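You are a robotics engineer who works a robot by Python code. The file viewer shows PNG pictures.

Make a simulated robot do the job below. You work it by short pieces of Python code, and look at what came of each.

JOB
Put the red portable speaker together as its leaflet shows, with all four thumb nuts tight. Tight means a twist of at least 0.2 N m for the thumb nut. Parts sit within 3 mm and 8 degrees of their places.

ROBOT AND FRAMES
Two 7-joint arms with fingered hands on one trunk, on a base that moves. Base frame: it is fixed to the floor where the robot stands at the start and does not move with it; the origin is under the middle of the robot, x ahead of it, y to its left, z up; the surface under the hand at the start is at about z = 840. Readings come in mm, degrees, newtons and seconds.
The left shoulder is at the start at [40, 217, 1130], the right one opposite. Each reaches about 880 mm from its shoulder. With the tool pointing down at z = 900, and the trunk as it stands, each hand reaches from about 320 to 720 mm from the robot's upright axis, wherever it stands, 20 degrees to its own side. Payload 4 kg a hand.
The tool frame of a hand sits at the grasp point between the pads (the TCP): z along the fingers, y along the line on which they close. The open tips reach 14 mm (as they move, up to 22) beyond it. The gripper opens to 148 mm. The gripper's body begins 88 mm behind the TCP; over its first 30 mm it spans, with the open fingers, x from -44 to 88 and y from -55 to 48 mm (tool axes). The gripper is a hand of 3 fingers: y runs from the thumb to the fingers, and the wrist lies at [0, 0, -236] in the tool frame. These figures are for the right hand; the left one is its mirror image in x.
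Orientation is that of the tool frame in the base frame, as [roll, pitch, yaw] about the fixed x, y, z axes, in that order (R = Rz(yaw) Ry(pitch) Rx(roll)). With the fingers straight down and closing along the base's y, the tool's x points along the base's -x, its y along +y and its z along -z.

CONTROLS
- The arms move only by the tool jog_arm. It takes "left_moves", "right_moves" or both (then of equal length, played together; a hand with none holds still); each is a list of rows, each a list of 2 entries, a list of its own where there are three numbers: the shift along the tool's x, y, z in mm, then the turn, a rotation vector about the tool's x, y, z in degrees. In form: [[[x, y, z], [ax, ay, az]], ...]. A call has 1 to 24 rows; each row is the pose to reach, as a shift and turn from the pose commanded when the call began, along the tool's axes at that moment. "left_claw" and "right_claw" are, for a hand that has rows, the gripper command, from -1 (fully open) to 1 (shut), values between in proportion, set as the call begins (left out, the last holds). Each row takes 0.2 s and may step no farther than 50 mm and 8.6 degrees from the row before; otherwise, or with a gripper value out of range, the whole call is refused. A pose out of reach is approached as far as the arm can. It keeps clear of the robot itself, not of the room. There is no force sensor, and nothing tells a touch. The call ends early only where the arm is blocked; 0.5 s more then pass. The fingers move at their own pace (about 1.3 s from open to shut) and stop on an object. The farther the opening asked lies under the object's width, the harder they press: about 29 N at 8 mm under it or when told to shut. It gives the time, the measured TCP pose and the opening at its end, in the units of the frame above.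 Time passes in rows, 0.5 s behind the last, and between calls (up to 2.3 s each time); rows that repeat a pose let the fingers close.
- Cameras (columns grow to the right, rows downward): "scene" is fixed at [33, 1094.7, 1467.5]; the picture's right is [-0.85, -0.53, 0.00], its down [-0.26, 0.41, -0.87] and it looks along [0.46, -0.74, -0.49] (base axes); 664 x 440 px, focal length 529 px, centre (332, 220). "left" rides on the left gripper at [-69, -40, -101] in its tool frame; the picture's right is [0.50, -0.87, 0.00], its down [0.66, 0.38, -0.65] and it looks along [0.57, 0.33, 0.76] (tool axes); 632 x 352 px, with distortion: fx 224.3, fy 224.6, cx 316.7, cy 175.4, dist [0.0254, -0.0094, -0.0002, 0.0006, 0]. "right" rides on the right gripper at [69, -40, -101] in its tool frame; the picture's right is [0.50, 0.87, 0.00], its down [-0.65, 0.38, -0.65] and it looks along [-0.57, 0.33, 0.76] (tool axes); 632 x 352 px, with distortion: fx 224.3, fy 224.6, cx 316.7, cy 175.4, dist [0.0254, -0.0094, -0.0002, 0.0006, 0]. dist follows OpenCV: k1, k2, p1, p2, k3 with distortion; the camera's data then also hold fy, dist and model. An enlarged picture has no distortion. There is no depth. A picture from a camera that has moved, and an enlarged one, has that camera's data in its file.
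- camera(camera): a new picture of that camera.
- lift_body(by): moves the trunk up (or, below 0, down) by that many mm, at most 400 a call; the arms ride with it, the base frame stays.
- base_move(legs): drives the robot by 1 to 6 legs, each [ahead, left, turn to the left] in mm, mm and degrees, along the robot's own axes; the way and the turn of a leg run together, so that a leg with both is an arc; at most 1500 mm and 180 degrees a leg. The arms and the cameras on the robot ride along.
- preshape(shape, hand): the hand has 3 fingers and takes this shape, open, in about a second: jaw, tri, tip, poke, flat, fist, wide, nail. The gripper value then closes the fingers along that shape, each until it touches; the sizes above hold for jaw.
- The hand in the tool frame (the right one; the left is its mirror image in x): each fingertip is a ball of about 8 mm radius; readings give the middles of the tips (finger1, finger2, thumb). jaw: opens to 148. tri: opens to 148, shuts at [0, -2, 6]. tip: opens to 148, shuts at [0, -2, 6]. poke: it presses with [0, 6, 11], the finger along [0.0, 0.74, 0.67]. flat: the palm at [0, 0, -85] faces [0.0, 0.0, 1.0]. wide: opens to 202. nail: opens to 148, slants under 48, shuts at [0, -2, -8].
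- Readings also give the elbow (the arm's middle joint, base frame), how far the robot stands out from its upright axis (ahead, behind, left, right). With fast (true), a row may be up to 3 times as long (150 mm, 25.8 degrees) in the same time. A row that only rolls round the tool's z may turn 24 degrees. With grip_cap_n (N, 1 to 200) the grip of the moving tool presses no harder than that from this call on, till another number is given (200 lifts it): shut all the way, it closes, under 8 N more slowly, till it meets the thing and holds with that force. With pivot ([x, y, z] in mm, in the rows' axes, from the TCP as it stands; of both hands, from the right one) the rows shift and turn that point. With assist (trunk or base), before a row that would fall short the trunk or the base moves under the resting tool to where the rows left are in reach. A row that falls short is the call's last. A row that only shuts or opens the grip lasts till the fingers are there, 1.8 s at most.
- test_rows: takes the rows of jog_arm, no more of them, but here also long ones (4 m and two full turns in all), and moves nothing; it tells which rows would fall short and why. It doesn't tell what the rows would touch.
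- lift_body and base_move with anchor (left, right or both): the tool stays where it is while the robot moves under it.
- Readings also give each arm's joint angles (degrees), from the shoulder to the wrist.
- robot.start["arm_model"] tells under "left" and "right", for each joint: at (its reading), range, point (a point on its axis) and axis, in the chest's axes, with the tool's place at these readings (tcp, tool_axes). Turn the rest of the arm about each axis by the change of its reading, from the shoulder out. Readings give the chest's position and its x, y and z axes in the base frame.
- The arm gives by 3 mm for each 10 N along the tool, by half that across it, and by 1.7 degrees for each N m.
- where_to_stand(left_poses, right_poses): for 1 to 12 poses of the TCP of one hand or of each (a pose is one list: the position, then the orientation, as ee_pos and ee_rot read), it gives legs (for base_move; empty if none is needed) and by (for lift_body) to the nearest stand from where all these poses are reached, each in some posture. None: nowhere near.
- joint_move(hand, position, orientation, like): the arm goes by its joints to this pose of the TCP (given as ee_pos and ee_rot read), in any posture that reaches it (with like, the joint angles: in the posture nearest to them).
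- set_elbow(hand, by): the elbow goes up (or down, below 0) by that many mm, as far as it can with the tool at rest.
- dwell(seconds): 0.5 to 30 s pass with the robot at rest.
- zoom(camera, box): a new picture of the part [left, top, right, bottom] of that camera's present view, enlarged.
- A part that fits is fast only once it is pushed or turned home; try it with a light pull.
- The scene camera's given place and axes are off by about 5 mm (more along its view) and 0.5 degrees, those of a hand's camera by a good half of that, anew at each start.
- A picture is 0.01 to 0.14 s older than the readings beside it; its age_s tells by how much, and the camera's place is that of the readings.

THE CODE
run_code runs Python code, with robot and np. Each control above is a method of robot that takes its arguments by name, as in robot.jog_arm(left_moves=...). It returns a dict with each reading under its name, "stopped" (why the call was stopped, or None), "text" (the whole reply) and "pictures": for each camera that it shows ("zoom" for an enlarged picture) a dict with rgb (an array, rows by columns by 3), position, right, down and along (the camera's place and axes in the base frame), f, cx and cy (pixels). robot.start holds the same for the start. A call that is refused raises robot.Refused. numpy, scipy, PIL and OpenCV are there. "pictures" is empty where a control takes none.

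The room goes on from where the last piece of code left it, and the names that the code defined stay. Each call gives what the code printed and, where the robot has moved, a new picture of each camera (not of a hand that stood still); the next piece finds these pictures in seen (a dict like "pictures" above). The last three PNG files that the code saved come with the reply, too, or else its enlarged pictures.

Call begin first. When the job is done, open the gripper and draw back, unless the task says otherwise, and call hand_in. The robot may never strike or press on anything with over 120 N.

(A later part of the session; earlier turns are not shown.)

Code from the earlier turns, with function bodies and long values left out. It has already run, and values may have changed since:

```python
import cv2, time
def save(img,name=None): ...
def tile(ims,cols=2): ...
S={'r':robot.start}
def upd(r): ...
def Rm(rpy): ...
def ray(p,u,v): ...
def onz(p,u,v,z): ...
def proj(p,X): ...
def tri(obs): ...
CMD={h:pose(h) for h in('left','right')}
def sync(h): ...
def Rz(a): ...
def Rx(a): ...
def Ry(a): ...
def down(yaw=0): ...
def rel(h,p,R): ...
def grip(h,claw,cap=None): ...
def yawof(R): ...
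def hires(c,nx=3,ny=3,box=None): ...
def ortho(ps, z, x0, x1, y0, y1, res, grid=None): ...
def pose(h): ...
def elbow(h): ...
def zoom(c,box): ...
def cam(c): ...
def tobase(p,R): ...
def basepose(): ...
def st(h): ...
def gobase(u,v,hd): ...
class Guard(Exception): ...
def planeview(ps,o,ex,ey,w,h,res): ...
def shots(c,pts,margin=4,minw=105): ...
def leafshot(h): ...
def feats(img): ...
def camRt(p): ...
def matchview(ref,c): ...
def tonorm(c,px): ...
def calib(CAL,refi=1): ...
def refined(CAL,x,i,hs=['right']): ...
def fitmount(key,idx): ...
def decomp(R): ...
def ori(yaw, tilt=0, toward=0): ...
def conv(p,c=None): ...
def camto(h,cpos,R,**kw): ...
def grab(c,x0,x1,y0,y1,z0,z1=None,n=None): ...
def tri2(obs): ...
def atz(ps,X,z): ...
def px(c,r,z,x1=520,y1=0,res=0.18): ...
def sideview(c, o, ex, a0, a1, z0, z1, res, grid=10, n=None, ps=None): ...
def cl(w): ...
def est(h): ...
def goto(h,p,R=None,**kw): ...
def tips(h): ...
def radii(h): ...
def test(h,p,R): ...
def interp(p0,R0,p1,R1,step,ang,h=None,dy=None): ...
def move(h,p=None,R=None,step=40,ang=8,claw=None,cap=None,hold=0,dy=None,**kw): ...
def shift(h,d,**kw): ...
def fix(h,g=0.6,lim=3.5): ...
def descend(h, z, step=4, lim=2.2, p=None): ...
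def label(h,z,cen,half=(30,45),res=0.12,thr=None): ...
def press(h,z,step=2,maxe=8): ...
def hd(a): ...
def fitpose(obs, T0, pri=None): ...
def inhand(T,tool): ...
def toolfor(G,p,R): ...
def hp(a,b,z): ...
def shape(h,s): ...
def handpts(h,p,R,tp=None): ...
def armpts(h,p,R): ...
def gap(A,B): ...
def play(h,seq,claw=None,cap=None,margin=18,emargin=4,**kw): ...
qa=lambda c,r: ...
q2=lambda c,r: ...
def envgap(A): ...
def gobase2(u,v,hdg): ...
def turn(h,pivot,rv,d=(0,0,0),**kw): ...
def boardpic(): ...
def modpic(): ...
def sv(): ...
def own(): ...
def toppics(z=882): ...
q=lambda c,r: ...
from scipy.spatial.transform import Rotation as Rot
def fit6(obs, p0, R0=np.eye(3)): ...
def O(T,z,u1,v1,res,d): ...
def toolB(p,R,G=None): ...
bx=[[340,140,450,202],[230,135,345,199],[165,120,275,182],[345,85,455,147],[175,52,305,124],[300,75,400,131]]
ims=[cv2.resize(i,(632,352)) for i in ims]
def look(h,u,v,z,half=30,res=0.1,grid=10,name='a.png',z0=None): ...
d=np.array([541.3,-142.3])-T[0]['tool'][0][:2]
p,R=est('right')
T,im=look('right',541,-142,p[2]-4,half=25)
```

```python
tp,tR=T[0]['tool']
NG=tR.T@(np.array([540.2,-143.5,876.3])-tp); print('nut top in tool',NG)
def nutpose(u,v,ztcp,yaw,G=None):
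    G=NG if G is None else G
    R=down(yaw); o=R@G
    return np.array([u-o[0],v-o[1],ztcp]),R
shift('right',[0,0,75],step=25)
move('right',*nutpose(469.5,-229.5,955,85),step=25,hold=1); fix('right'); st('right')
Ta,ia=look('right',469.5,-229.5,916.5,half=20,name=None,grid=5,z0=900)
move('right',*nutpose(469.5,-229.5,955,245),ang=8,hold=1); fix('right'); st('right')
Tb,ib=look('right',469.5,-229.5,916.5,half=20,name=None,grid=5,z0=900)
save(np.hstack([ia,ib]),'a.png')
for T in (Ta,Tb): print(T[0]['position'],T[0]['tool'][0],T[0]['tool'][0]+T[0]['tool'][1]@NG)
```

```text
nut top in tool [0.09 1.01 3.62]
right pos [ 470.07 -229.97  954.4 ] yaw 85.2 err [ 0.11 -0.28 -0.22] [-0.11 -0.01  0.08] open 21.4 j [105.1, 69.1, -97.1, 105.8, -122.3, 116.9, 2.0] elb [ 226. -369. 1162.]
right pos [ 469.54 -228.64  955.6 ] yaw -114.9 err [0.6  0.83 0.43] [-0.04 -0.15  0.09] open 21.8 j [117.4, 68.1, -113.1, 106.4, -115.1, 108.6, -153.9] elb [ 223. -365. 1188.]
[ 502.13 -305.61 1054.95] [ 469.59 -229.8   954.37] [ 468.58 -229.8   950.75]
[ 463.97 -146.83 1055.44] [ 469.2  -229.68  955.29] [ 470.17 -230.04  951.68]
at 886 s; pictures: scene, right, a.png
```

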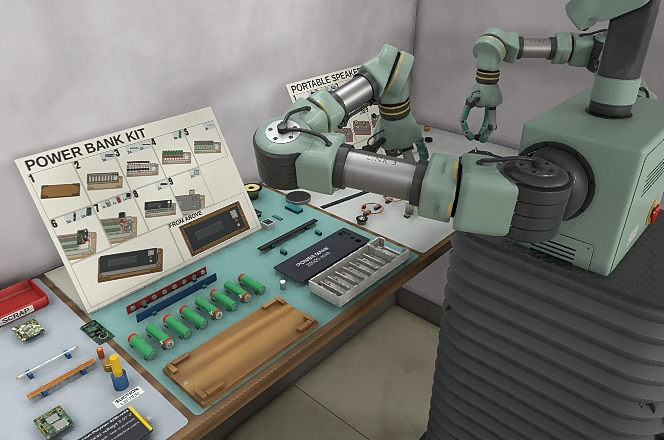

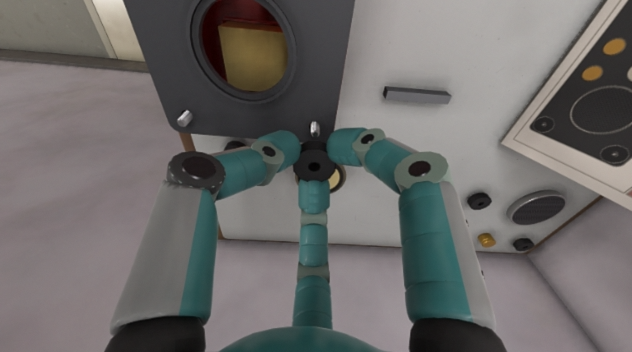

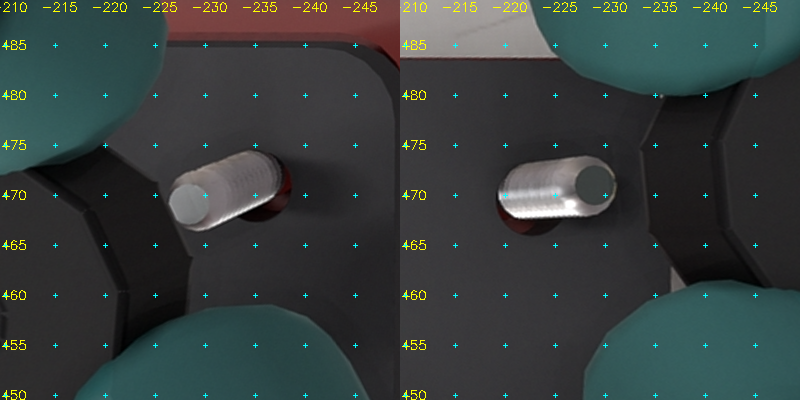

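```python
shift('right',[0.7,1.2,-18],step=9,hold=1)
print(est('right')[0])
log=[]
for i in range(9):
    shift('right',[0,0,-1])
    log.append((round(CMD['right'][0][2],1), (pose('right')[0]-CMD['right'][0]).round(1).tolist()))
    if pose('right')[0][2]-CMD['right'][0][2]>2.2: break
print(log)
st('right'); print(radii('right'))
z=zoom('right',[250,110,380,200]); 
TL=grab('left',450,490,-250,-210,900,935)
a=sideview('left',(470,-229),np.array([1,0,0.]),-30,30,895,945,0.12,grid=5)
save(z['rgb'],'a.png'); save(a,'b.png')
```

```text
[ 469.17 -228.22  938.07]
[(np.float64(936.2), [-0.2, 1.6, 1.0]), (np.float64(935.2), [-0.0, -0.2, 0.0]), (np.float64(934.2), [0.8, -1.0, 1.9]), (np.float64(933.2), [0.6, -0.8, 0.3]), (np.float64(932.2), [-0.1, 0.9, 0.7]), (np.float64(931.2), [0.8, 0.4, -0.8]), (np.float64(930.2), [0.6, 1.4, -0.4]), (np.float64(929.2), [-0.1, 1.2, 0.8]), (np.float64(928.2), [-0.6, 1.0, 0.2])]
right pos [ 469.   -227.31  928.4 ] yaw -115.1 err [-0.64  0.95  0.23] [ 0.05  0.03 -0.11] open 21.8 j [113.6, 68.5, -112.9, 107.3, -115.5, 104.4, -151.1] elb [ 222. -371. 1180.]
[18.4 18.3 17.2]
at 892 s; pictures: scene, right, a.png, b.png
```

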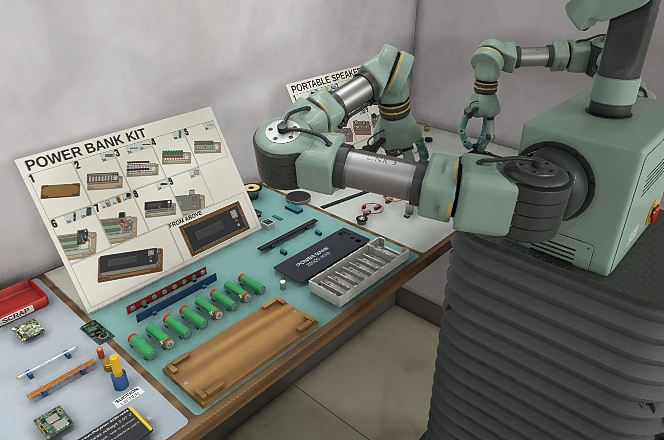

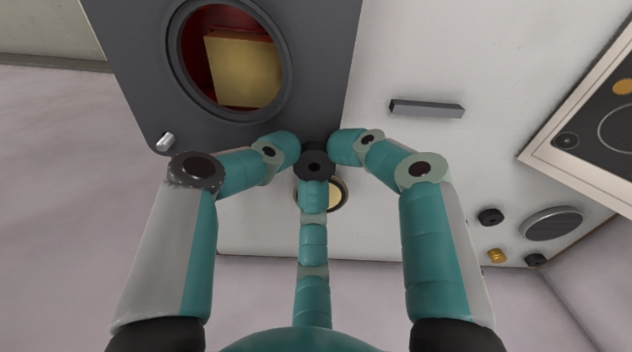

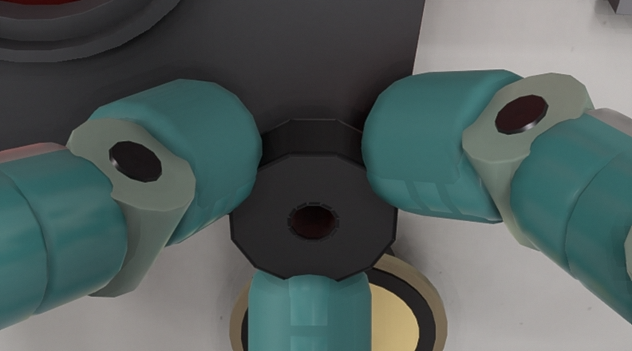

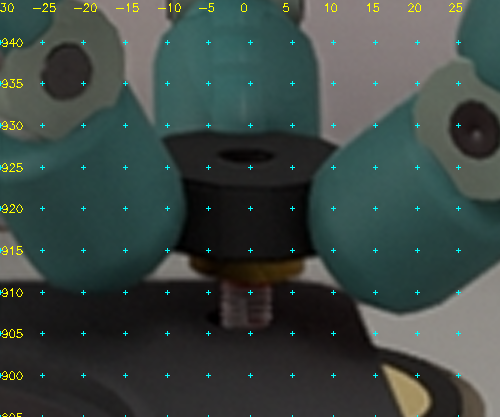

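```python
log=[]
for i in range(8):
    shift('right',[0,0,-1])
    e=pose('right')[0]-CMD['right'][0]
    log.append((round(CMD['right'][0][2],1), e.round(1).tolist()))
    if e[2]>2.0: break
print(log)
st('right'); print(radii('right'))
z=zoom('right',[250,110,380,200]); 
a=sideview('left',(470,-229),np.array([1,0,0.]),-30,30,895,945,0.12,grid=5)
save(z['rgb'],'a.png'); save(a,'b.png')
```

```text
[(np.float64(927.2), [-0.0, 0.3, 0.2]), (np.float64(926.2), [-0.5, 0.4, 0.1]), (np.float64(925.2), [0.1, 1.4, -0.8]), (np.float64(924.2), [0.2, 1.3, -0.2]), (np.float64(923.2), [-0.0, 0.9, 0.5]), (np.float64(922.2), [0.0, 0.8, 1.3]), (np.float64(921.2), [0.5, 0.9, 2.4])]
right pos [ 470.13 -227.42  923.6 ] yaw -115.1 err [0.5  0.85 2.43] [-0.08 -0.24 -0.11] open 21.8 j [112.8, 68.4, -112.9, 107.1, -115.6, 103.6, -150.8] elb [ 223. -369. 1176.]
[18.4 17.5 17.2]
at 896 s; pictures: scene, right, a.png, b.png
```

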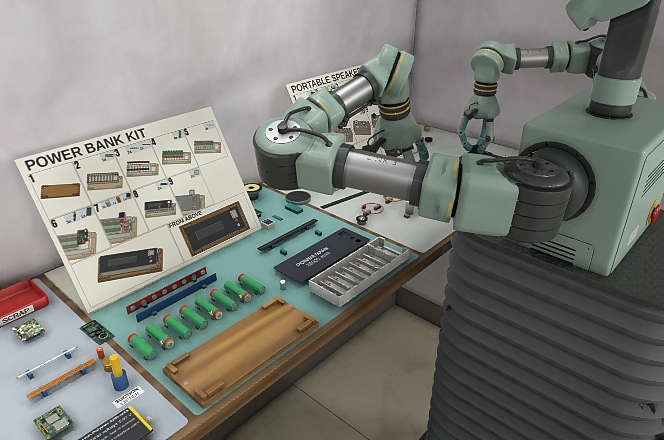

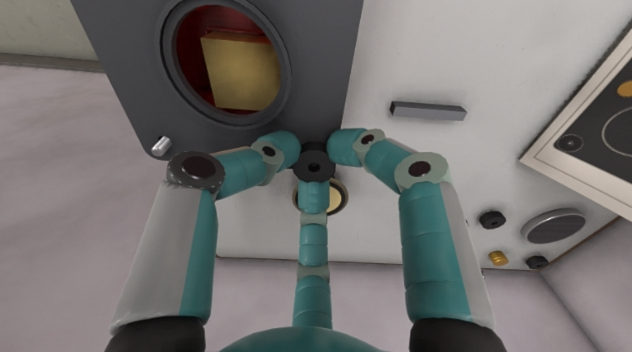

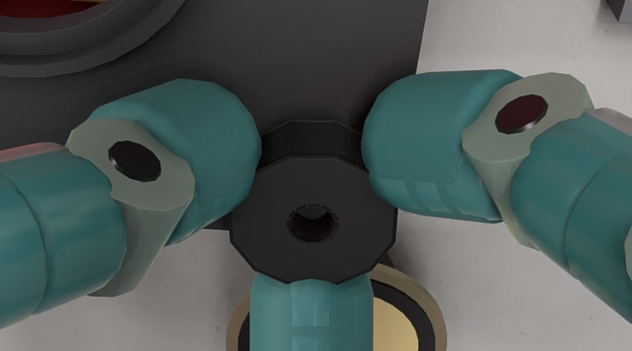

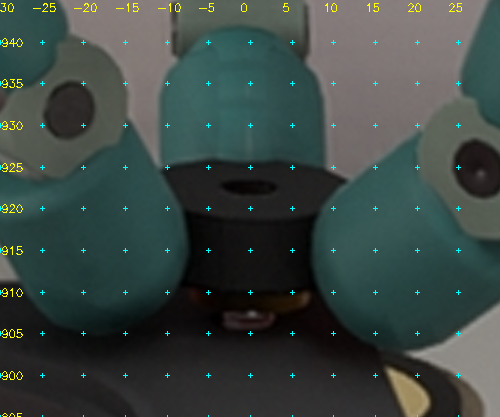

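```python
def hbox(c,X,hw=22):
    p=cam(c); q=proj(p,np.array(X,float)); q=np.ravel(q)
    return [int(q[0]-hw*1.8),int(q[1]-hw),int(q[0]+hw*1.8),int(q[1]+hw)]
def gray(z): return cv2.cvtColor(z['rgb'].astype(np.uint8),cv2.COLOR_RGB2GRAY).astype(np.float32)
class Watch:
    def __init__(s,c,X,hw=22):
        s.c=c; s.box=hbox(c,X,hw); z=zoom(c,s.box); s.ref=gray(z); s.rgb=z['rgb']
        s.mm=np.linalg.norm(np.array(X)-z['position'])/z['f']
    def d(s):
        z=zoom(s.c,s.box); g=gray(z); H,W=g.shape; m=70
        t=s.ref[m:H-m,m+40:W-m-40]
        r=cv2.matchTemplate(g,t,cv2.TM_CCOEFF_NORMED); _,mx,_,l=cv2.minMaxLoc(r)
        s.last=z['rgb']
        return (np.array([l[0]-m-40,l[1]-m])*s.mm).round(2),round(mx,2)
Wt=Watch('left',[425,-15,885],hw=26)
def roterr(h):
    return np.degrees(Rot.from_matrix(pose(h)[1]@CMD[h][1].T).as_rotvec())
def yawof(h): return decomp(CMD[h][1])[1]
shift('right',[0,0,1.0])
piv=CMD['right'][0]+CMD['right'][1]@NG
for i in range(7):
    turn('right',piv,np.array([0,0,-40.]),d=(0,0,-0.05))
    print(round(yawof('right')),(pose('right')[0]-CMD['right'][0]).round(1),pose('right')[0][2].round(1),roterr('right').round(2),Wt.d())
    if np.abs(Wt.d()[0]).max()>2: break
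st('right')
z=zoom('right',[250,110,380,200]); 
a=sideview('left',(470,-229),np.array([1,0,0.]),-30,30,895,945,0.12,grid=5)
save(z['rgb'],'a.png'); save(a,'b.png'); save(Wt.last,'c.png')
```

```text
Traceback (most recent call last):
  File "code25", line 16, in move
    seq=interp(p0,R0,p,R,step,ang,h,dy)
  File "code25", line 2, in interp
    t0,y0=decomp(R0);t1,y1=decomp(R1)
          ~~~~~~^^^^
  File "code16", line 4, in decomp
    y=yawof(Rot.from_rotvec(-tv).as_matrix()@R)
  File "code127", line 18, in yawof
    def yawof(h): return decomp(CMD[h][1])[1]
                                ~~~^^^
TypeError: unhashable type: 'numpy.ndarray'
at 896 s; pictures: 2320_zoom.png
```

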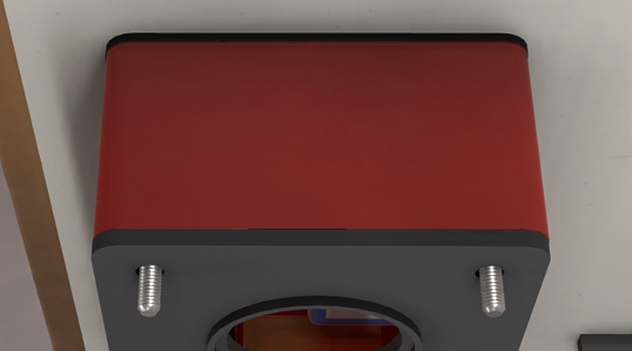

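```python
def yawof(R): return np.degrees(np.arctan2(-R[0,1],R[1,1]))
print(decomp(down(37)), decomp(ori(120,15,-90)))
import types
def names(co):
    s=set(co.co_names)
    for k in co.co_consts:
        if isinstance(k,types.CodeType): s|=names(k)
    return s
new={'look','O','gray','hbox','roterr','fit6','toolB','nutpose','Watch','T','p','d','z','a','c','X','log','tp','tR','ob','im','ims','bx','b','BC','BY','BM','GB','NG','pg','Rg','pb','Rb','R1','R2','p1','p2','TL','Tn','Ta','Tb','R','e','i','k','n','Wt','piv','ia','ib','T1','T2','T3','T4','T5','names','new'}
for nm,fn in list(globals().items()):
    if isinstance(fn,types.FunctionType) and fn.__code__.co_filename.startswith('code') and int(fn.__code__.co_filename[4:])<100:
        u=names(fn.__code__)&new
        if u-{'T'}: print(nm,u)
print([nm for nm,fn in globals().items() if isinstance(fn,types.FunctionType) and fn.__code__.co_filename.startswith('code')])
print(CMD['right'][0])
```

```text
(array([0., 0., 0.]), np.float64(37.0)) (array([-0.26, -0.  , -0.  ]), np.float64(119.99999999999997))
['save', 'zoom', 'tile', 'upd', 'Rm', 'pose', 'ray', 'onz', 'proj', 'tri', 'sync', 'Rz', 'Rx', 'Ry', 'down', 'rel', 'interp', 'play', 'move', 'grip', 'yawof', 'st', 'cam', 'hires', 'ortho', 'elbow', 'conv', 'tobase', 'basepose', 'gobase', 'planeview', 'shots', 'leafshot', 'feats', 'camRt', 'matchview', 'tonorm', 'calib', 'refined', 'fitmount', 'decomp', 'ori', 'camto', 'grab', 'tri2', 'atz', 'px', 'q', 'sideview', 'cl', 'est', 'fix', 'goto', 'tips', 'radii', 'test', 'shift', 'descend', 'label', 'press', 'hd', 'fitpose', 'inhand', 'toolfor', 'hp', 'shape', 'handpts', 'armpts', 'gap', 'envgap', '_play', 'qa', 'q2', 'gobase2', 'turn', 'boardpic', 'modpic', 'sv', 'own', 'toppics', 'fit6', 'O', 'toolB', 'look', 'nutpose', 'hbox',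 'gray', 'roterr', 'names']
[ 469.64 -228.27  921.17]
at 896 s; pictures: none, as the robot has not moved
```

```python
def cyaw(h): return yawof(CMD[h][1])
shift('right',[0,0,1.0])
piv=CMD['right'][0]+CMD['right'][1]@NG
for i in range(7):
    turn('right',piv,np.array([0,0,-40.]),d=(0,0,-0.05))
    w=Wt.d()
    print(round(cyaw('right')),(pose('right')[0]-CMD['right'][0]).round(1),pose('right')[0][2].round(1),roterr('right').round(2),w)
    if np.abs(w[0]).max()>2: break
st('right')
z=zoom('right',[250,110,380,200]); 
a=sideview('left',(470,-229),np.array([1,0,0.]),-30,30,895,945,0.12,grid=5)
save(z['rgb'],'a.png'); save(a,'b.png')
```

```text
-155 [0.5 0.5 1.7] 923.8 [ 0.24  0.08 -0.11] (array([0., 0.]), 0.99)
165 [ 0.3 -0.   1.3] 923.4 [ 0.04  0.37 -0.21] (array([-0.27,  0.  ]), 0.98)
125 [-0.1  0.1  1.2] 923.2 [0.21 0.34 0.09] (array([ 0.  , -0.27]), 0.95)
85 [-0.4  1.   1.2] 923.2 [ 0.16 -0.16  0.09] (array([-0.27,  0.  ]), 0.97)
45 [-0.2  1.1  1.1] 923.0 [ 0.23 -0.01 -0.11] (array([0., 0.]), 0.96)
5 [0.3 0.9 1.3] 923.2 [-0.05  0.03 -0.31] (array([-0.53, -1.6 ]), 0.97)
-35 [-0.5  0.5  1. ] 922.8 [ 0.12  0.08 -0.21] (array([ 0.  , -0.27]), 0.96)
right pos [ 469.61 -229.03  922.8 ] yaw -35.2 err [-0.48  0.48  0.98] [ 0.12  0.08 -0.21] open 21.9 j [86.2, 69.7, -80.1, 106.7, -129.3, 118.2, 122.0] elb [ 227. -372. 1131.]
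at 908 s; pictures: scene, right, a.png, b.png
```

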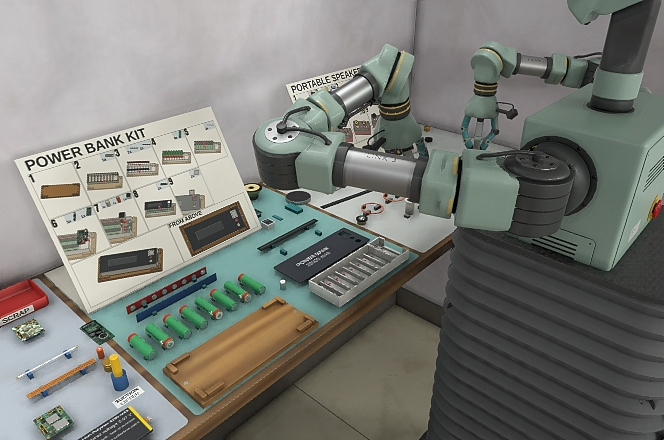

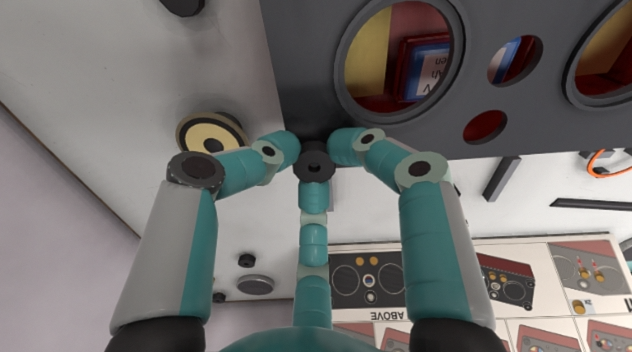

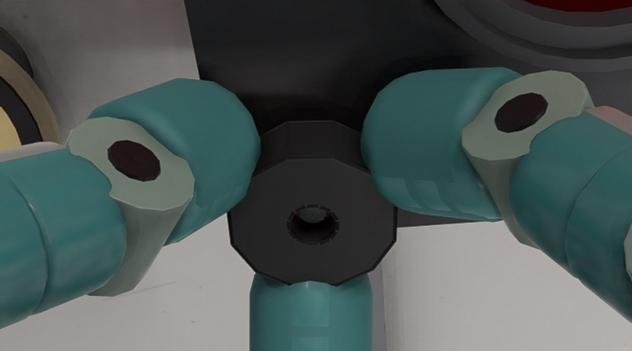

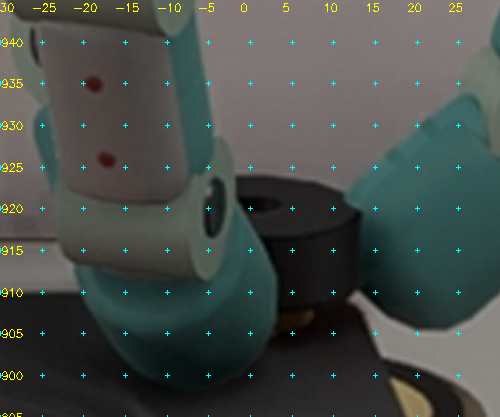

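```python
turn('right',piv,np.array([0,0,-10.]))
move('left',[424.4,60,975],down(120),claw=cl(24),cap=20)
move('left',[424.4,-36,945],down(120),step=25,hold=1)
fix('left'); st('left')
print(gap(handpts('left',*CMD['left']),handpts('right',*CMD['right'])) if True else '')
T,im=look('left',424,-50,904.4,half=70,res=0.2,grid=20); print(T[0]['position'],T[0]['tool'][0])
```

```text
left pos [425.93 -37.2  945.6 ] yaw 120.2 err [ 1.06 -0.23  0.38] [0.01 0.08 0.09] open 23.5 j [96.5, -19.6, -88.3, 73.0, -120.3, 111.4, 86.9] elb [ 404.  244. 1173.]
76.21769002950327
[ 425.63   47.71 1051.04] [425.18 -37.62 945.37]
at 912 s; pictures: scene, right, left, a.png
```

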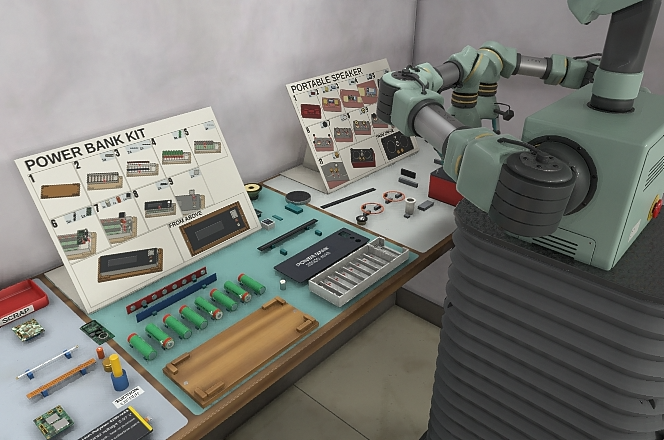

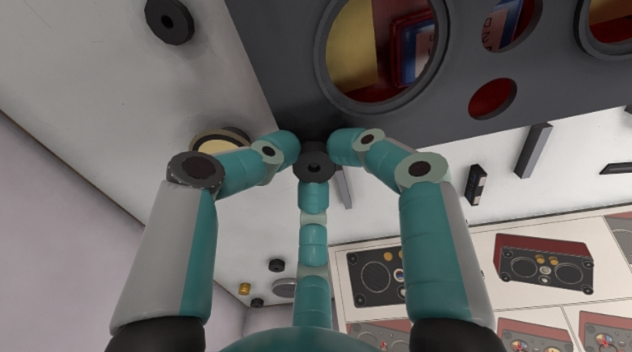

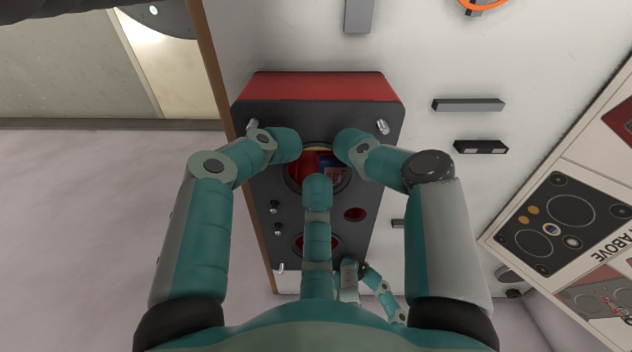

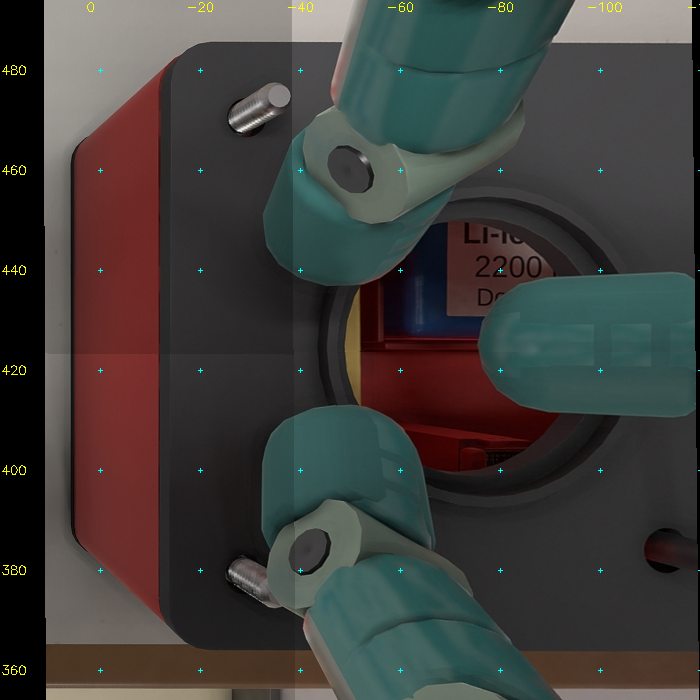

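```python
shift('left',[-0.5,0.5,-18],step=9)
descend('left',917,step=2,lim=2.5)
st('left'); print(radii('left'))
def regrasp(h,yaw,ctr,ztcp,G,w=36,cap=12,wc=12):
    grip(h,cl(w),cap=cap)
    shift(h,[0,0,6])
    p=CMD[h][0].copy()
    dy=(yaw-cyaw(h))%360
    move(h,p,down(yaw),ang=24,dy=dy)
    o=down(yaw)@G
    move(h,[ctr[0]-o[0],ctr[1]-o[1],ztcp+6],hold=0); 
    move(h,[ctr[0]-o[0],ctr[1]-o[1],ztcp],step=3,hold=1)
piv0=piv.copy()
regrasp('right',255,piv,922.9,NG)
st('right'); st('left')
T,im=look('right',470,-229,919.2,half=25,grid=5); print(T[0]['position'],T[0]['tool'][0])
```

```text
contact [(925.5, -0.2), (923.8, -0.5), (922.1, 0.5), (920.4, 2.0), (918.7, 3.5)] [1.06 0.2  3.53] [-0.   -0.13  0.  ]
left pos [426.87 -37.34 922.2 ] yaw 120.2 err [ 2.5  -0.87  3.5 ] [ 0.02 -0.14  0.09] open 24.2 j [93.9, -19.4, -89.8, 73.7, -121.6, 109.3, 88.3] elb [ 409.  245. 1160.]
[20.  20.6 20.3]
right pos [ 469.32 -227.97  921.4 ] yaw -105.0 err [-0.29  0.48 -1.5 ] [-0.02  0.32 -0.  ] open 37.7 j [112.5, 68.2, -113.6, 107.0, -115.3, 103.0, -160.5] elb [ 225. -365. 1182.]
left pos [426.36 -37.33 922.1 ] yaw 120.3 err [ 1.99 -0.86  3.4 ] [ 0.11 -0.09  0.19] open 23.2 j [94.1, -19.5, -89.1, 73.5, -122.2, 110.4, 87.8] elb [ 408.  244. 1153.]
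[ 450.57 -148.32 1022.05] [ 468.84 -228.88  921.56]
at 923 s; pictures: scene, right, left, a.png
```

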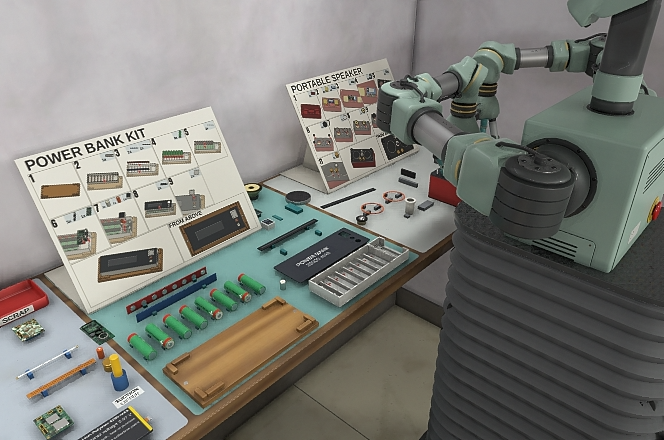

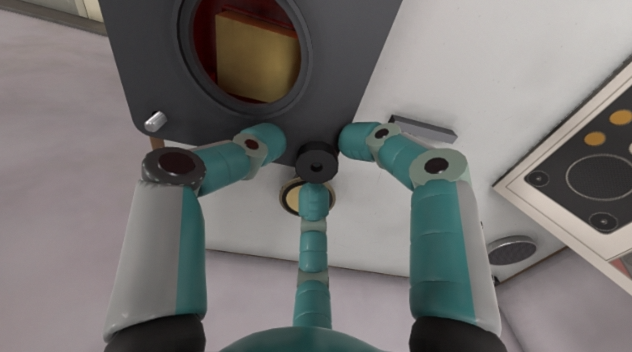

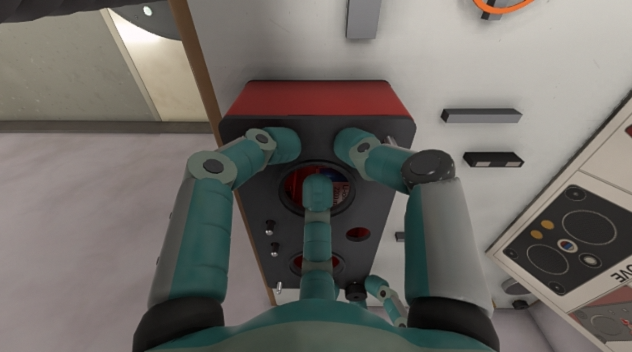

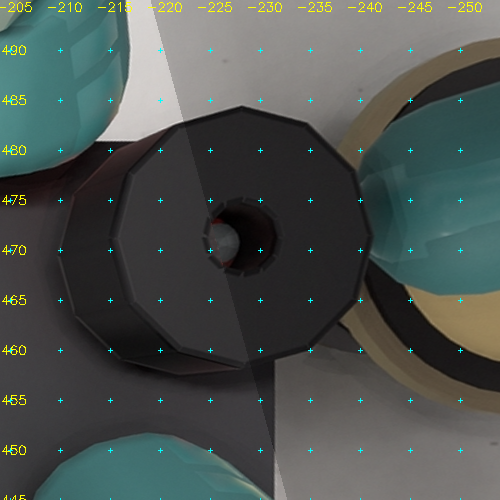

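```python
shift('right',[1.5,1.0,1.2])
grip('right',cl(14),cap=7); grip('right',cl(12),cap=12)
print(radii('right'))
NB=[262,125,368,205]
def nutang(h,ref=None):
    z=zoom(h,NB); return z
def polar12(h):
    # angle (mod 30) of the nut's 12-gon in the hand frame, from an ortho in the tool frame
    z=zoom(h,NB); tp,tR=z['tool']
    return z
pics=[zoom('right',NB)['rgb']]
piv=CMD['right'][0]+CMD['right'][1]@NG
Wr=Watch('left',[385,-125,908],hw=18)
for i in range(11):
    turn('right',piv,np.array([0,0,-30.]),d=(0,0,-0.09))
    w=Wr.d(); re=roterr('right')
    print(round(cyaw('right')),(pose('right')[0]-CMD['right'][0]).round(1),pose('right')[0][2].round(1),re.round(2),w,radii('right'))
    pics.append(zoom('right',NB)['rgb'])
    if np.abs(w[0]).max()>2 or re[2]>0.45: break
st('right')
save(tile([cv2.resize(p_,(316,238)) for p_ in pics],4),'a.png')
```

```text
[16.5 18.5 18.9]
-135 [-0.5 -0.3 -1.3] 922.7 [-0.28  0.28 -0.2 ] (array([-0.1 ,  0.49]), 1.0) [16.5 18.5 18.9]
-165 [ 0.6 -0.1 -0.9] 923.0 [-0.1   0.39 -0.2 ] (array([0.29, 0.19]), 0.99) [18.2 18.5 17. ]
165 [ 0.4 -0.2 -0.8] 923.0 [-0.26  0.17  0.  ] (array([-0.19,  0.97]), 0.99) [18.2 18.5 17. ]
135 [-0.5 -0.9 -0.1] 923.6 [ 0.21  0.49 -0.2 ] (array([0.1 , 0.68]), 0.99) [18.5 18.5 17. ]
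105 [-0.6 -0.9 -0.3] 923.3 [-0.08  0.29 -0.3 ] (array([0.29, 0.68]), 0.99) [19.1 18.6 17. ]
75 [-0.7 -0.3 -0.3] 923.3 [ 0.1   0.39 -0.1 ] (array([0.49, 0.49]), 0.99) [18.4 19.2 17.8]
45 [-0.8  0.1  0. ] 923.5 [ 0.07  0.21 -0.2 ] (array([0.49, 0.49]), 0.99) [18.4 19.2 18. ]
15 [-0.5  0.3  0. ] 923.4 [ 0.1   0.03 -0.1 ] (array([0.49, 0.58]), 0.98) [18.4 19.2 18. ]
-15 [-0.7  0.8  0.8] 924.1 [ 0.15  0.17 -0.2 ] (array([0.97, 0.  ]), 0.99) [18.4 19.2 18. ]
-45 [-0.4  1.   0.5] 923.7 [0.21 0.07 0.1 ] (array([1.17, 0.49]), 0.98) [18.4 19.2 18. ]
-75 [ 1.  -0.1 -0.8] 922.3 [ 0.29  0.08 -0.1 ] (array([0.49, 0.78]), 0.98) [18.8 19.2 17.6]
right pos [ 472.18 -228.07  922.3 ] yaw -75.1 err [ 1.03 -0.1  -0.81] [ 0.29  0.08 -0.1 ] open 26.3 j [80.3, 68.7, -72.8, 106.7, -133.3, 122.3, 160.0] elb [ 231. -368. 1119.]
at 940 s; pictures: scene, right, a.png
```

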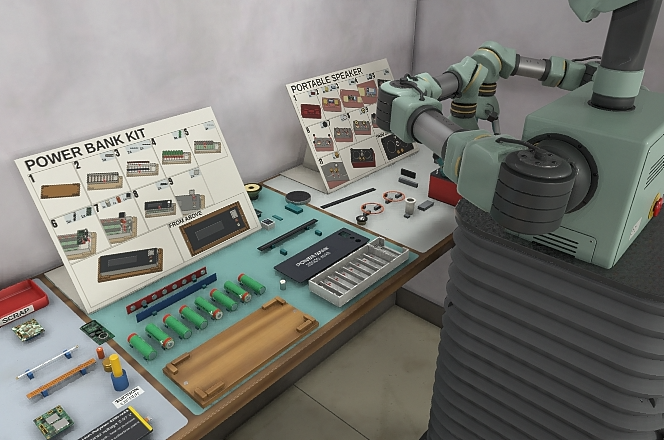

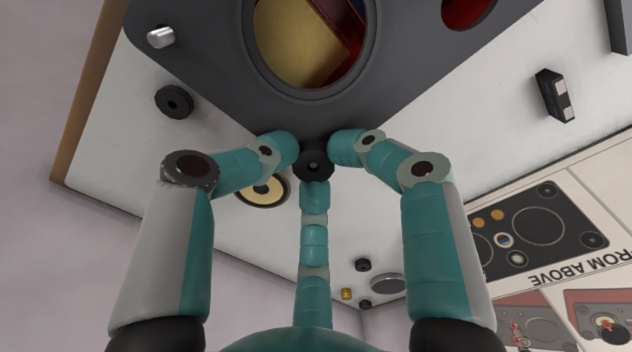

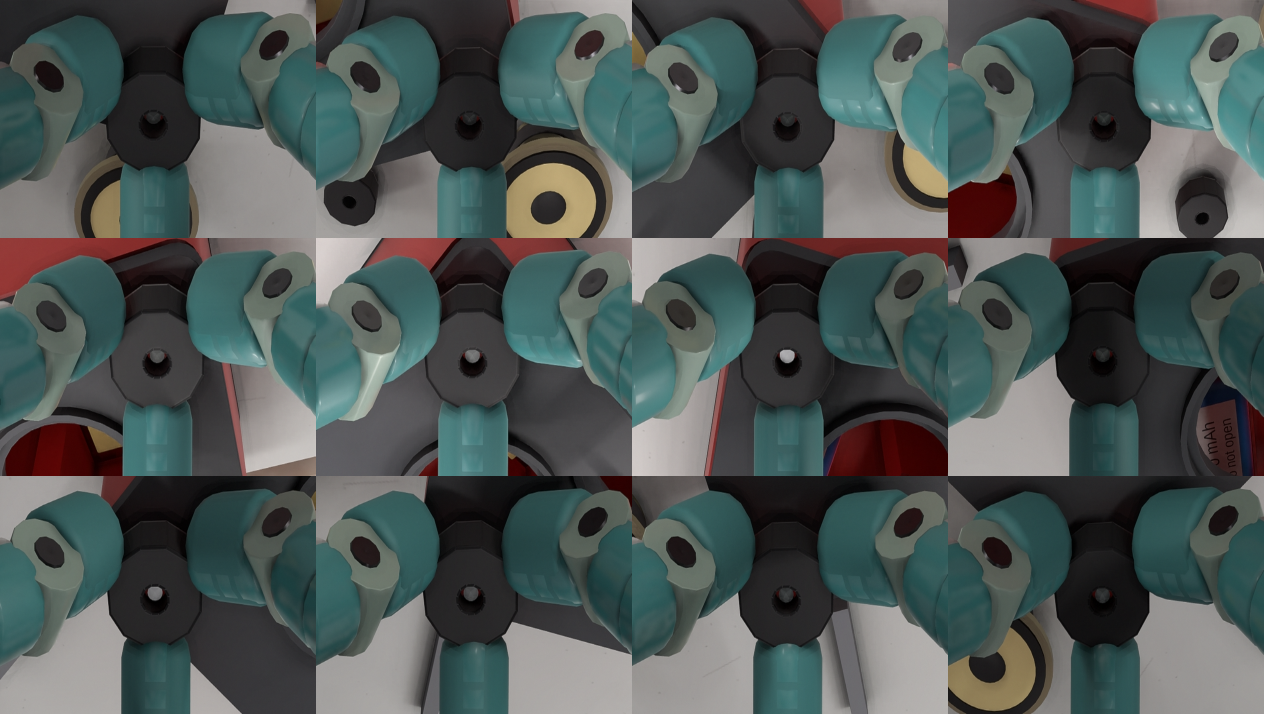

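```python
grip('right',cl(36),cap=12)
a0=sideview('left',(471,-228),np.array([1,0,0.]),-25,25,895,935,0.1,grid=5)
regrasp('right',255,piv,923.2,NG)
st('right'); st('left')
T,im=look('right',470,-229,918.3,half=20,grid=5,name=None); print(T[0]['position'],T[0]['tool'][0])
a=sideview('left',(471,-228),np.array([1,0,0.]),-25,25,895,935,0.1,grid=5)
save(np.hstack([im,a0,a]),'a.png')
```

```text
right pos [ 471.14 -227.95  923.7 ] yaw -105.2 err [ 0.04 -0.5   0.5 ] [-0.07  0.12 -0.2 ] open 37.2 j [106.8, 68.4, -109.4, 106.9, -117.2, 102.1, -159.6] elb [ 226. -365. 1185.]
left pos [425.31 -37.11 921.2 ] yaw 120.3 err [ 0.94 -0.64  2.5 ] [-0.03 -0.06  0.19] open 23.8 j [90.9, -19.5, -88.7, 73.6, -125.8, 111.2, 87.5] elb [ 409.  242. 1155.]
[ 452.47 -147.61 1023.68] [ 470.76 -228.1   923.14]
at 948 s; pictures: scene, right, a.png
```

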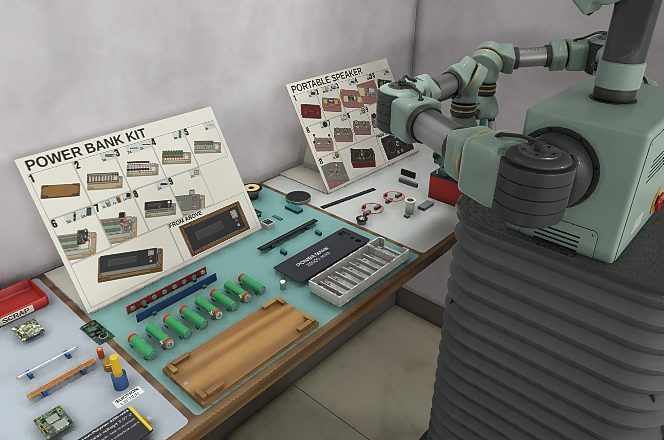

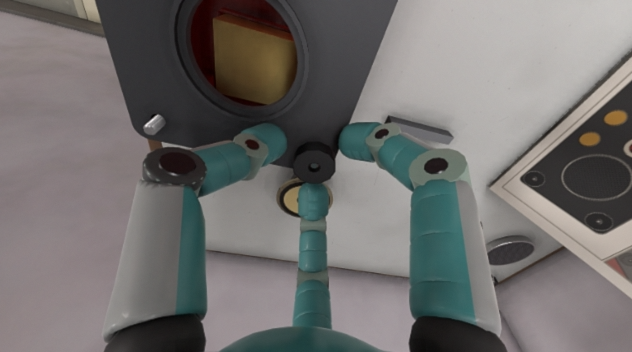

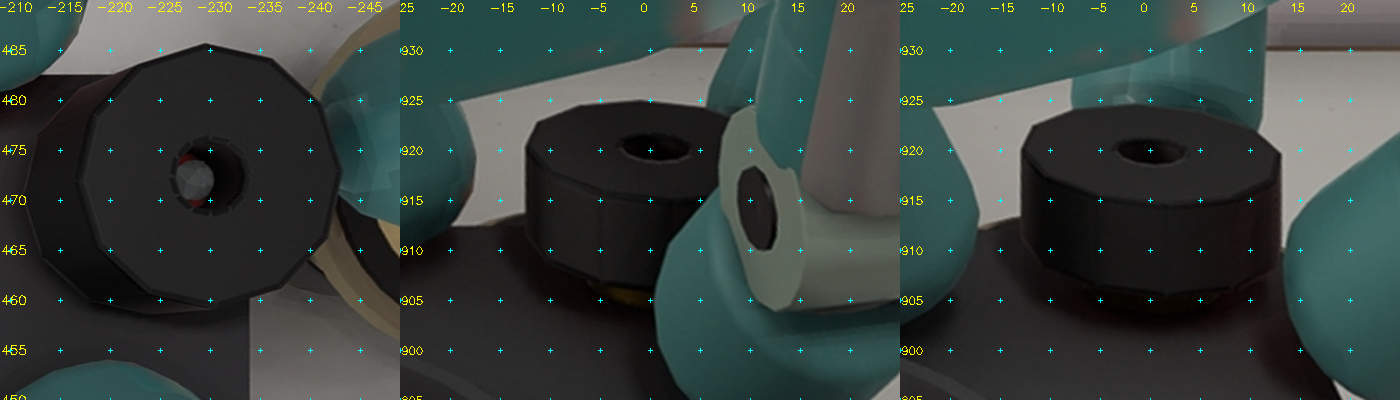

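```python
shift('right',[0.6,-1.3,-0.6])
grip('right',cl(14),cap=7); grip('right',cl(12),cap=12)
print(radii('right'))
NB=[284,135,344,195]
def stroke(h,n,da=20,G=None,watch=None,lim=0.5,dz=0.003):
    G=NG if G is None else G
    pics=[zoom(h,NB)['rgb']]
    piv=CMD[h][0]+CMD[h][1]@G
    for i in range(n):
        turn(h,piv,np.array([0,0,-float(da)]),d=(0,0,-dz*da))
        w=watch.d() if watch else (np.zeros(2),0); re=roterr(h)
        print(round(cyaw(h)),(pose(h)[0]-CMD[h][0]).round(1),re.round(2),w[0],radii(h))
        pics.append(zoom(h,NB)['rgb'])
        if np.abs(w[0]).max()>2.5 or re[2]>lim: break
    st(h)
    return piv,pics
def bright(i,g=0.6): return (255*(i/255.)**g).astype(np.uint8)
Wr=Watch('left',[385,-125,908],hw=18)
piv,pics=stroke('right',16,watch=Wr)
save(tile([bright(cv2.resize(p_,(230,230))) for p_ in pics],6),'a.png')
```

```text
[18.2 18.3 18.2]
-125 [-0.9 -0.6 -0. ] [-0.08  0.06 -0.1 ] [-0.1  0. ] [19.1 17.6 18.2]
-145 [ 0.  -0.5 -1.2] [ 0.11  0.2  -0.2 ] [-0.49  0.58] [19.1 18.7 18.2]
-165 [-0.2 -0.3 -1.3] [ 0.14  0.24 -0.  ] [ 0.  -0.1] [19.1 18.7 18.2]
175 [-0.6 -0.7  0.1] [-0.1   0.01 -0.3 ] [-0.1   0.58] [19.1 18.7 18.2]
155 [-0.6 -0.5  0.1] [ 0.18  0.14 -0.1 ] [-0.1   0.78] [19.1 18.7 18.2]
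135 [1.3 1.  0.1] [ 0.  -0.   0.1] [0.29 0.78] [19.1 18.7 18.2]
115 [ 1.3  1.1 -0.1] [0.14 0.18 0.1 ] [0.   0.97] [19.1 18.7 17.3]
95 [1.1 1.2 0.1] [-0.32  0.17 -0.  ] [0.68 0.39] [19.1 18.7 17.3]
75 [ 0.7  1.5 -0.8] [0.13 0.48 0.1 ] [-0.1   0.68] [19.1 18.7 17.3]
55 [ 0.5  2.1 -1.4] [0.11 0.16 0.1 ] [0.88 0.49] [17.7 18.7 17.3]
35 [ 0.9  2.2 -1.2] [ 0.03  0.14 -0.4 ] [0.   0.88] [18.5 18.9 17.3]
15 [ 0.9  2.4 -1.6] [-0.1  -0.03 -0.2 ] [1.17 0.78] [18.7 18.9 17.3]
-5 [ 0.6 -0.5 -0.5] [ 0.12  0.19 -0.4 ] [1.46 0.97] [18.7 18.9 17.3]
-25 [ 0.8 -0.4 -0.6] [ 0.03  0.54 -0.3 ] [0.88 1.36] [18.7 18.9 17.3]
-45 [ 0.8 -0.6 -0.1] [ 0.14  0.42 -0.1 ] [1.17 1.07] [18.6 18.9 17.3]
-65 [-1.2 -0.5 -1. ] [0.19 0.31 0.1 ] [0.78 1.07] [18.6 18.9 17.3]
right pos [ 470.58 -229.98  920.6 ] yaw -64.9 err [-1.24 -0.55 -1.04] [0.19 0.31 0.1 ] open 22.7 j [71.8, 68.0, -66.1, 106.2, -136.5, 122.0, 149.1] elb [ 230. -366. 1119.]
at 970 s; pictures: scene, right, a.png
```

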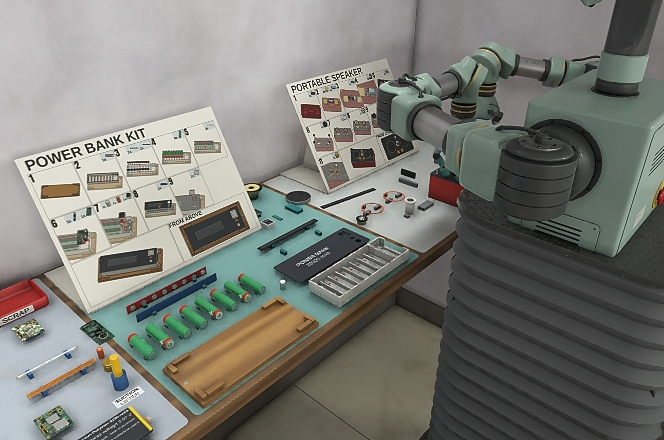

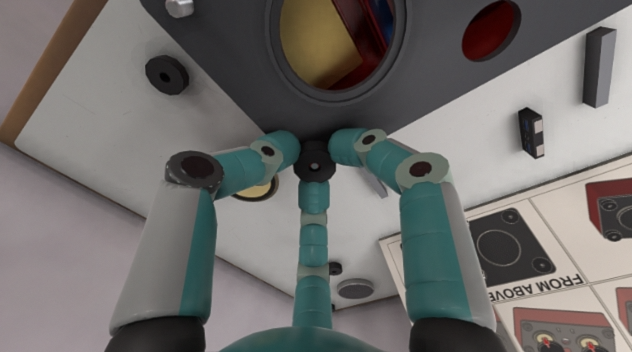

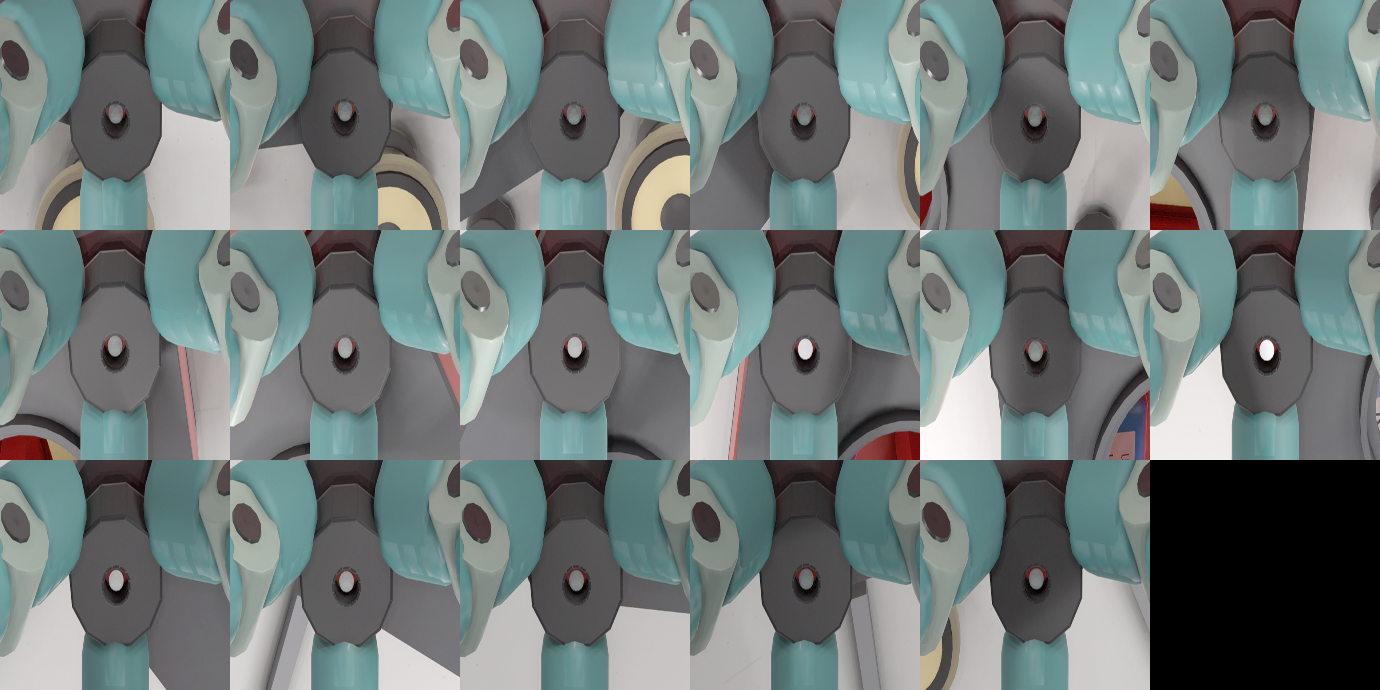

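```python
turn('right',piv,np.array([0,0,-10.]))
regrasp('right',255,piv,922.6,NG)
st('right'); st('left')
T,im=look('right',470,-229,917.6,half=20,grid=5,name=None); print(T[0]['position'],T[0]['tool'][0])
a=sideview('left',(472,-229),np.array([1,0,0.]),-25,25,895,935,0.1,grid=5)
save(bright(np.hstack([im,a])),'a.png')
print(S['r'].keys())
```

```text
right pos [ 471.81 -228.85  922.  ] yaw -105.1 err [ 0.1 -0.1 -0.6] [-0.09  0.44 -0.1 ] open 34.8 j [102.3, 68.6, -106.0, 106.3, -118.8, 102.1, -160.1] elb [ 228. -366. 1186.]
left pos [426.1  -36.46 921.8 ] yaw 120.3 err [1.74 0.01 3.1 ] [ 0.11 -0.09  0.19] open 25.2 j [89.5, -19.5, -89.5, 73.7, -126.5, 110.3, 88.1] elb [ 409.  244. 1154.]
[ 453.63 -149.   1022.4 ] [ 471.53 -229.62  921.9 ]
dict_keys(['stopped', 'text', 'clock', 'left_ee_pos', 'left_ee_rot', 'left_opening', 'left_shape', 'left_fingertips', 'left_joint angles', 'left_elbow', 'right_ee_pos', 'right_ee_rot', 'right_opening', 'right_shape', 'right_fingertips', 'right_joint angles', 'right_elbow', "right joints allow a turn about the tool's z of", 'trunk travel left (down, up)', 'robot x, y, heading', 'stands out', 'chest position', 'chest axes', 'pictures'])
at 980 s; pictures: scene, right, a.png
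```

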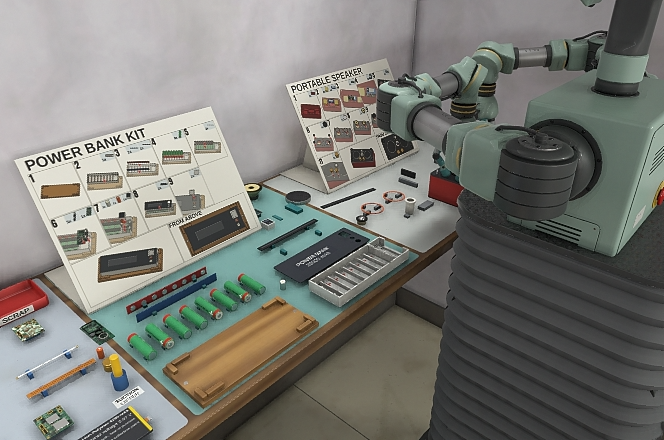

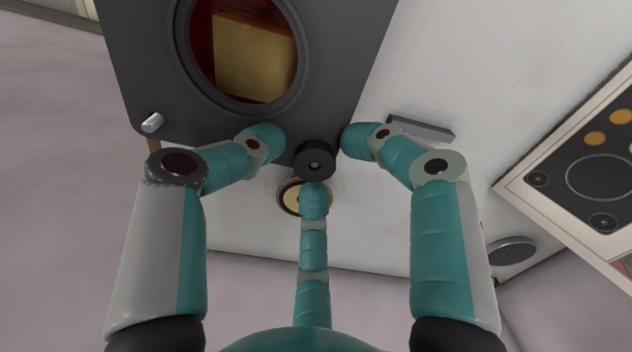

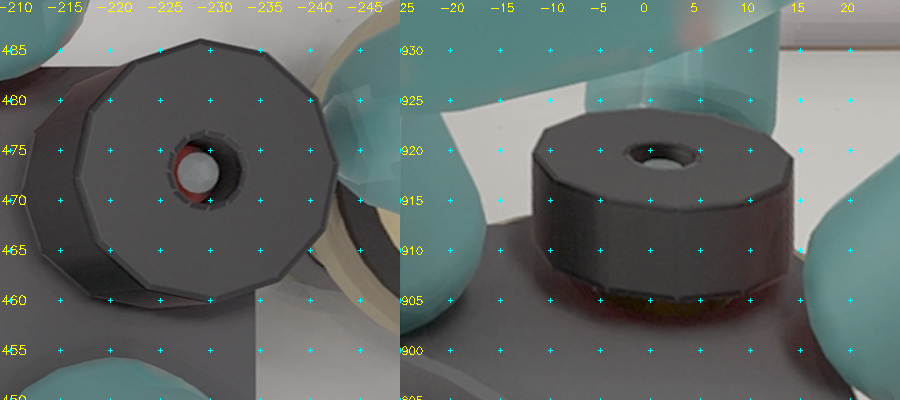

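```python
shift('right',[0.5,0.2,0])
grip('right',cl(14),cap=7); grip('right',cl(12),cap=12)
print(radii('right'))
NB=[278,143,350,184]
Wr=Watch('left',[385,-125,908],hw=18)
piv,pics=stroke('right',16,watch=Wr,dz=0.001)
save(tile([bright(cv2.resize(p_,(316,176))) for p_ in pics],4),'a.png')
```

```text
[20.4 17.8 16. ]
-125 [-0.7 -0.7 -2. ] [-0.16  0.48 -0.  ] [-0.39  0.3 ] [20.4 17.8 16. ]
-145 [-0.9  0.9 -1.4] [-0.18  0.61 -0.  ] [0.2 0.3] [20.4 18.  16. ]
-165 [-1.3  0.4 -0.8] [0.24 0.27 0.1 ] [0.89 0.  ] [20.4 17.9 16. ]
175 [-0.2  0.7 -0.9] [ 0.33  0.27 -0.1 ] [0.3  0.59] [20.4 17.9 16. ]
155 [-0.1  1.1 -0.9] [-0.1   0.27 -0.1 ] [-0.59  0.49] [20.7 16.1 16. ]
135 [-0.4  1.3 -2.6] [0.07 0.07 0.1 ] [-0.1   0.49] [20.5 18.3 16. ]
115 [-0.6  1.8 -0.5] [0.18 0.08 0.  ] [0.98 0.2 ] [20.5 17.  16. ]
95 [-0.3  1.7 -0.4] [ 0.4   0.03 -0.  ] [0.2 0.1] [21.7 17.  16. ]
75 [ 1.4  0.7 -0.6] [-0.  -0.  -0.1] [-0.39  0.1 ] [21.7 17.  14.7]
55 [ 1.   0.6 -2. ] [0.11 0.16 0.2 ] [-1.38 -0.1 ] [23.1 15.7 14.7]
35 [ 1.   0.4 -1.7] [0.02 0.14 0.2 ] [-1.67 -0.1 ] [22.5 15.9 16.2]
15 [ 0.9 -0.8 -1.7] [ 0.03 -0.1   0.5 ] [-1.67 -0.2 ] [22.5 14.1 14.8]
-5 [ 1.8 -1.8 -0.7] [ 0.09 -0.11  0.2 ] [-2.46 -0.49] [22.9 13.  15.9]
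-25 [ 0.1 -2.8  0.1] [-0.28  0.35  0.2 ] [-2.26  0.  ] [22.2 14.7 17.5]
WARN err [ 0.65 -5.5  -1.6 ]
-45 [ 0.6 -5.5 -1.6] [-0.71  0.14  0.5 ] [-2.76 -0.69] [23.9 12.2 17.5]
right pos [ 473.2 -235.   920.7] yaw -44.5 err [ 0.65 -5.5  -1.6 ] [-0.71  0.14  0.5 ] open 23.8 j [76.1, 68.6, -70.9, 106.5, -135.4, 120.7, 129.7] elb [ 229. -368. 1125.]
at 1000 s; pictures: scene, right, a.png
```

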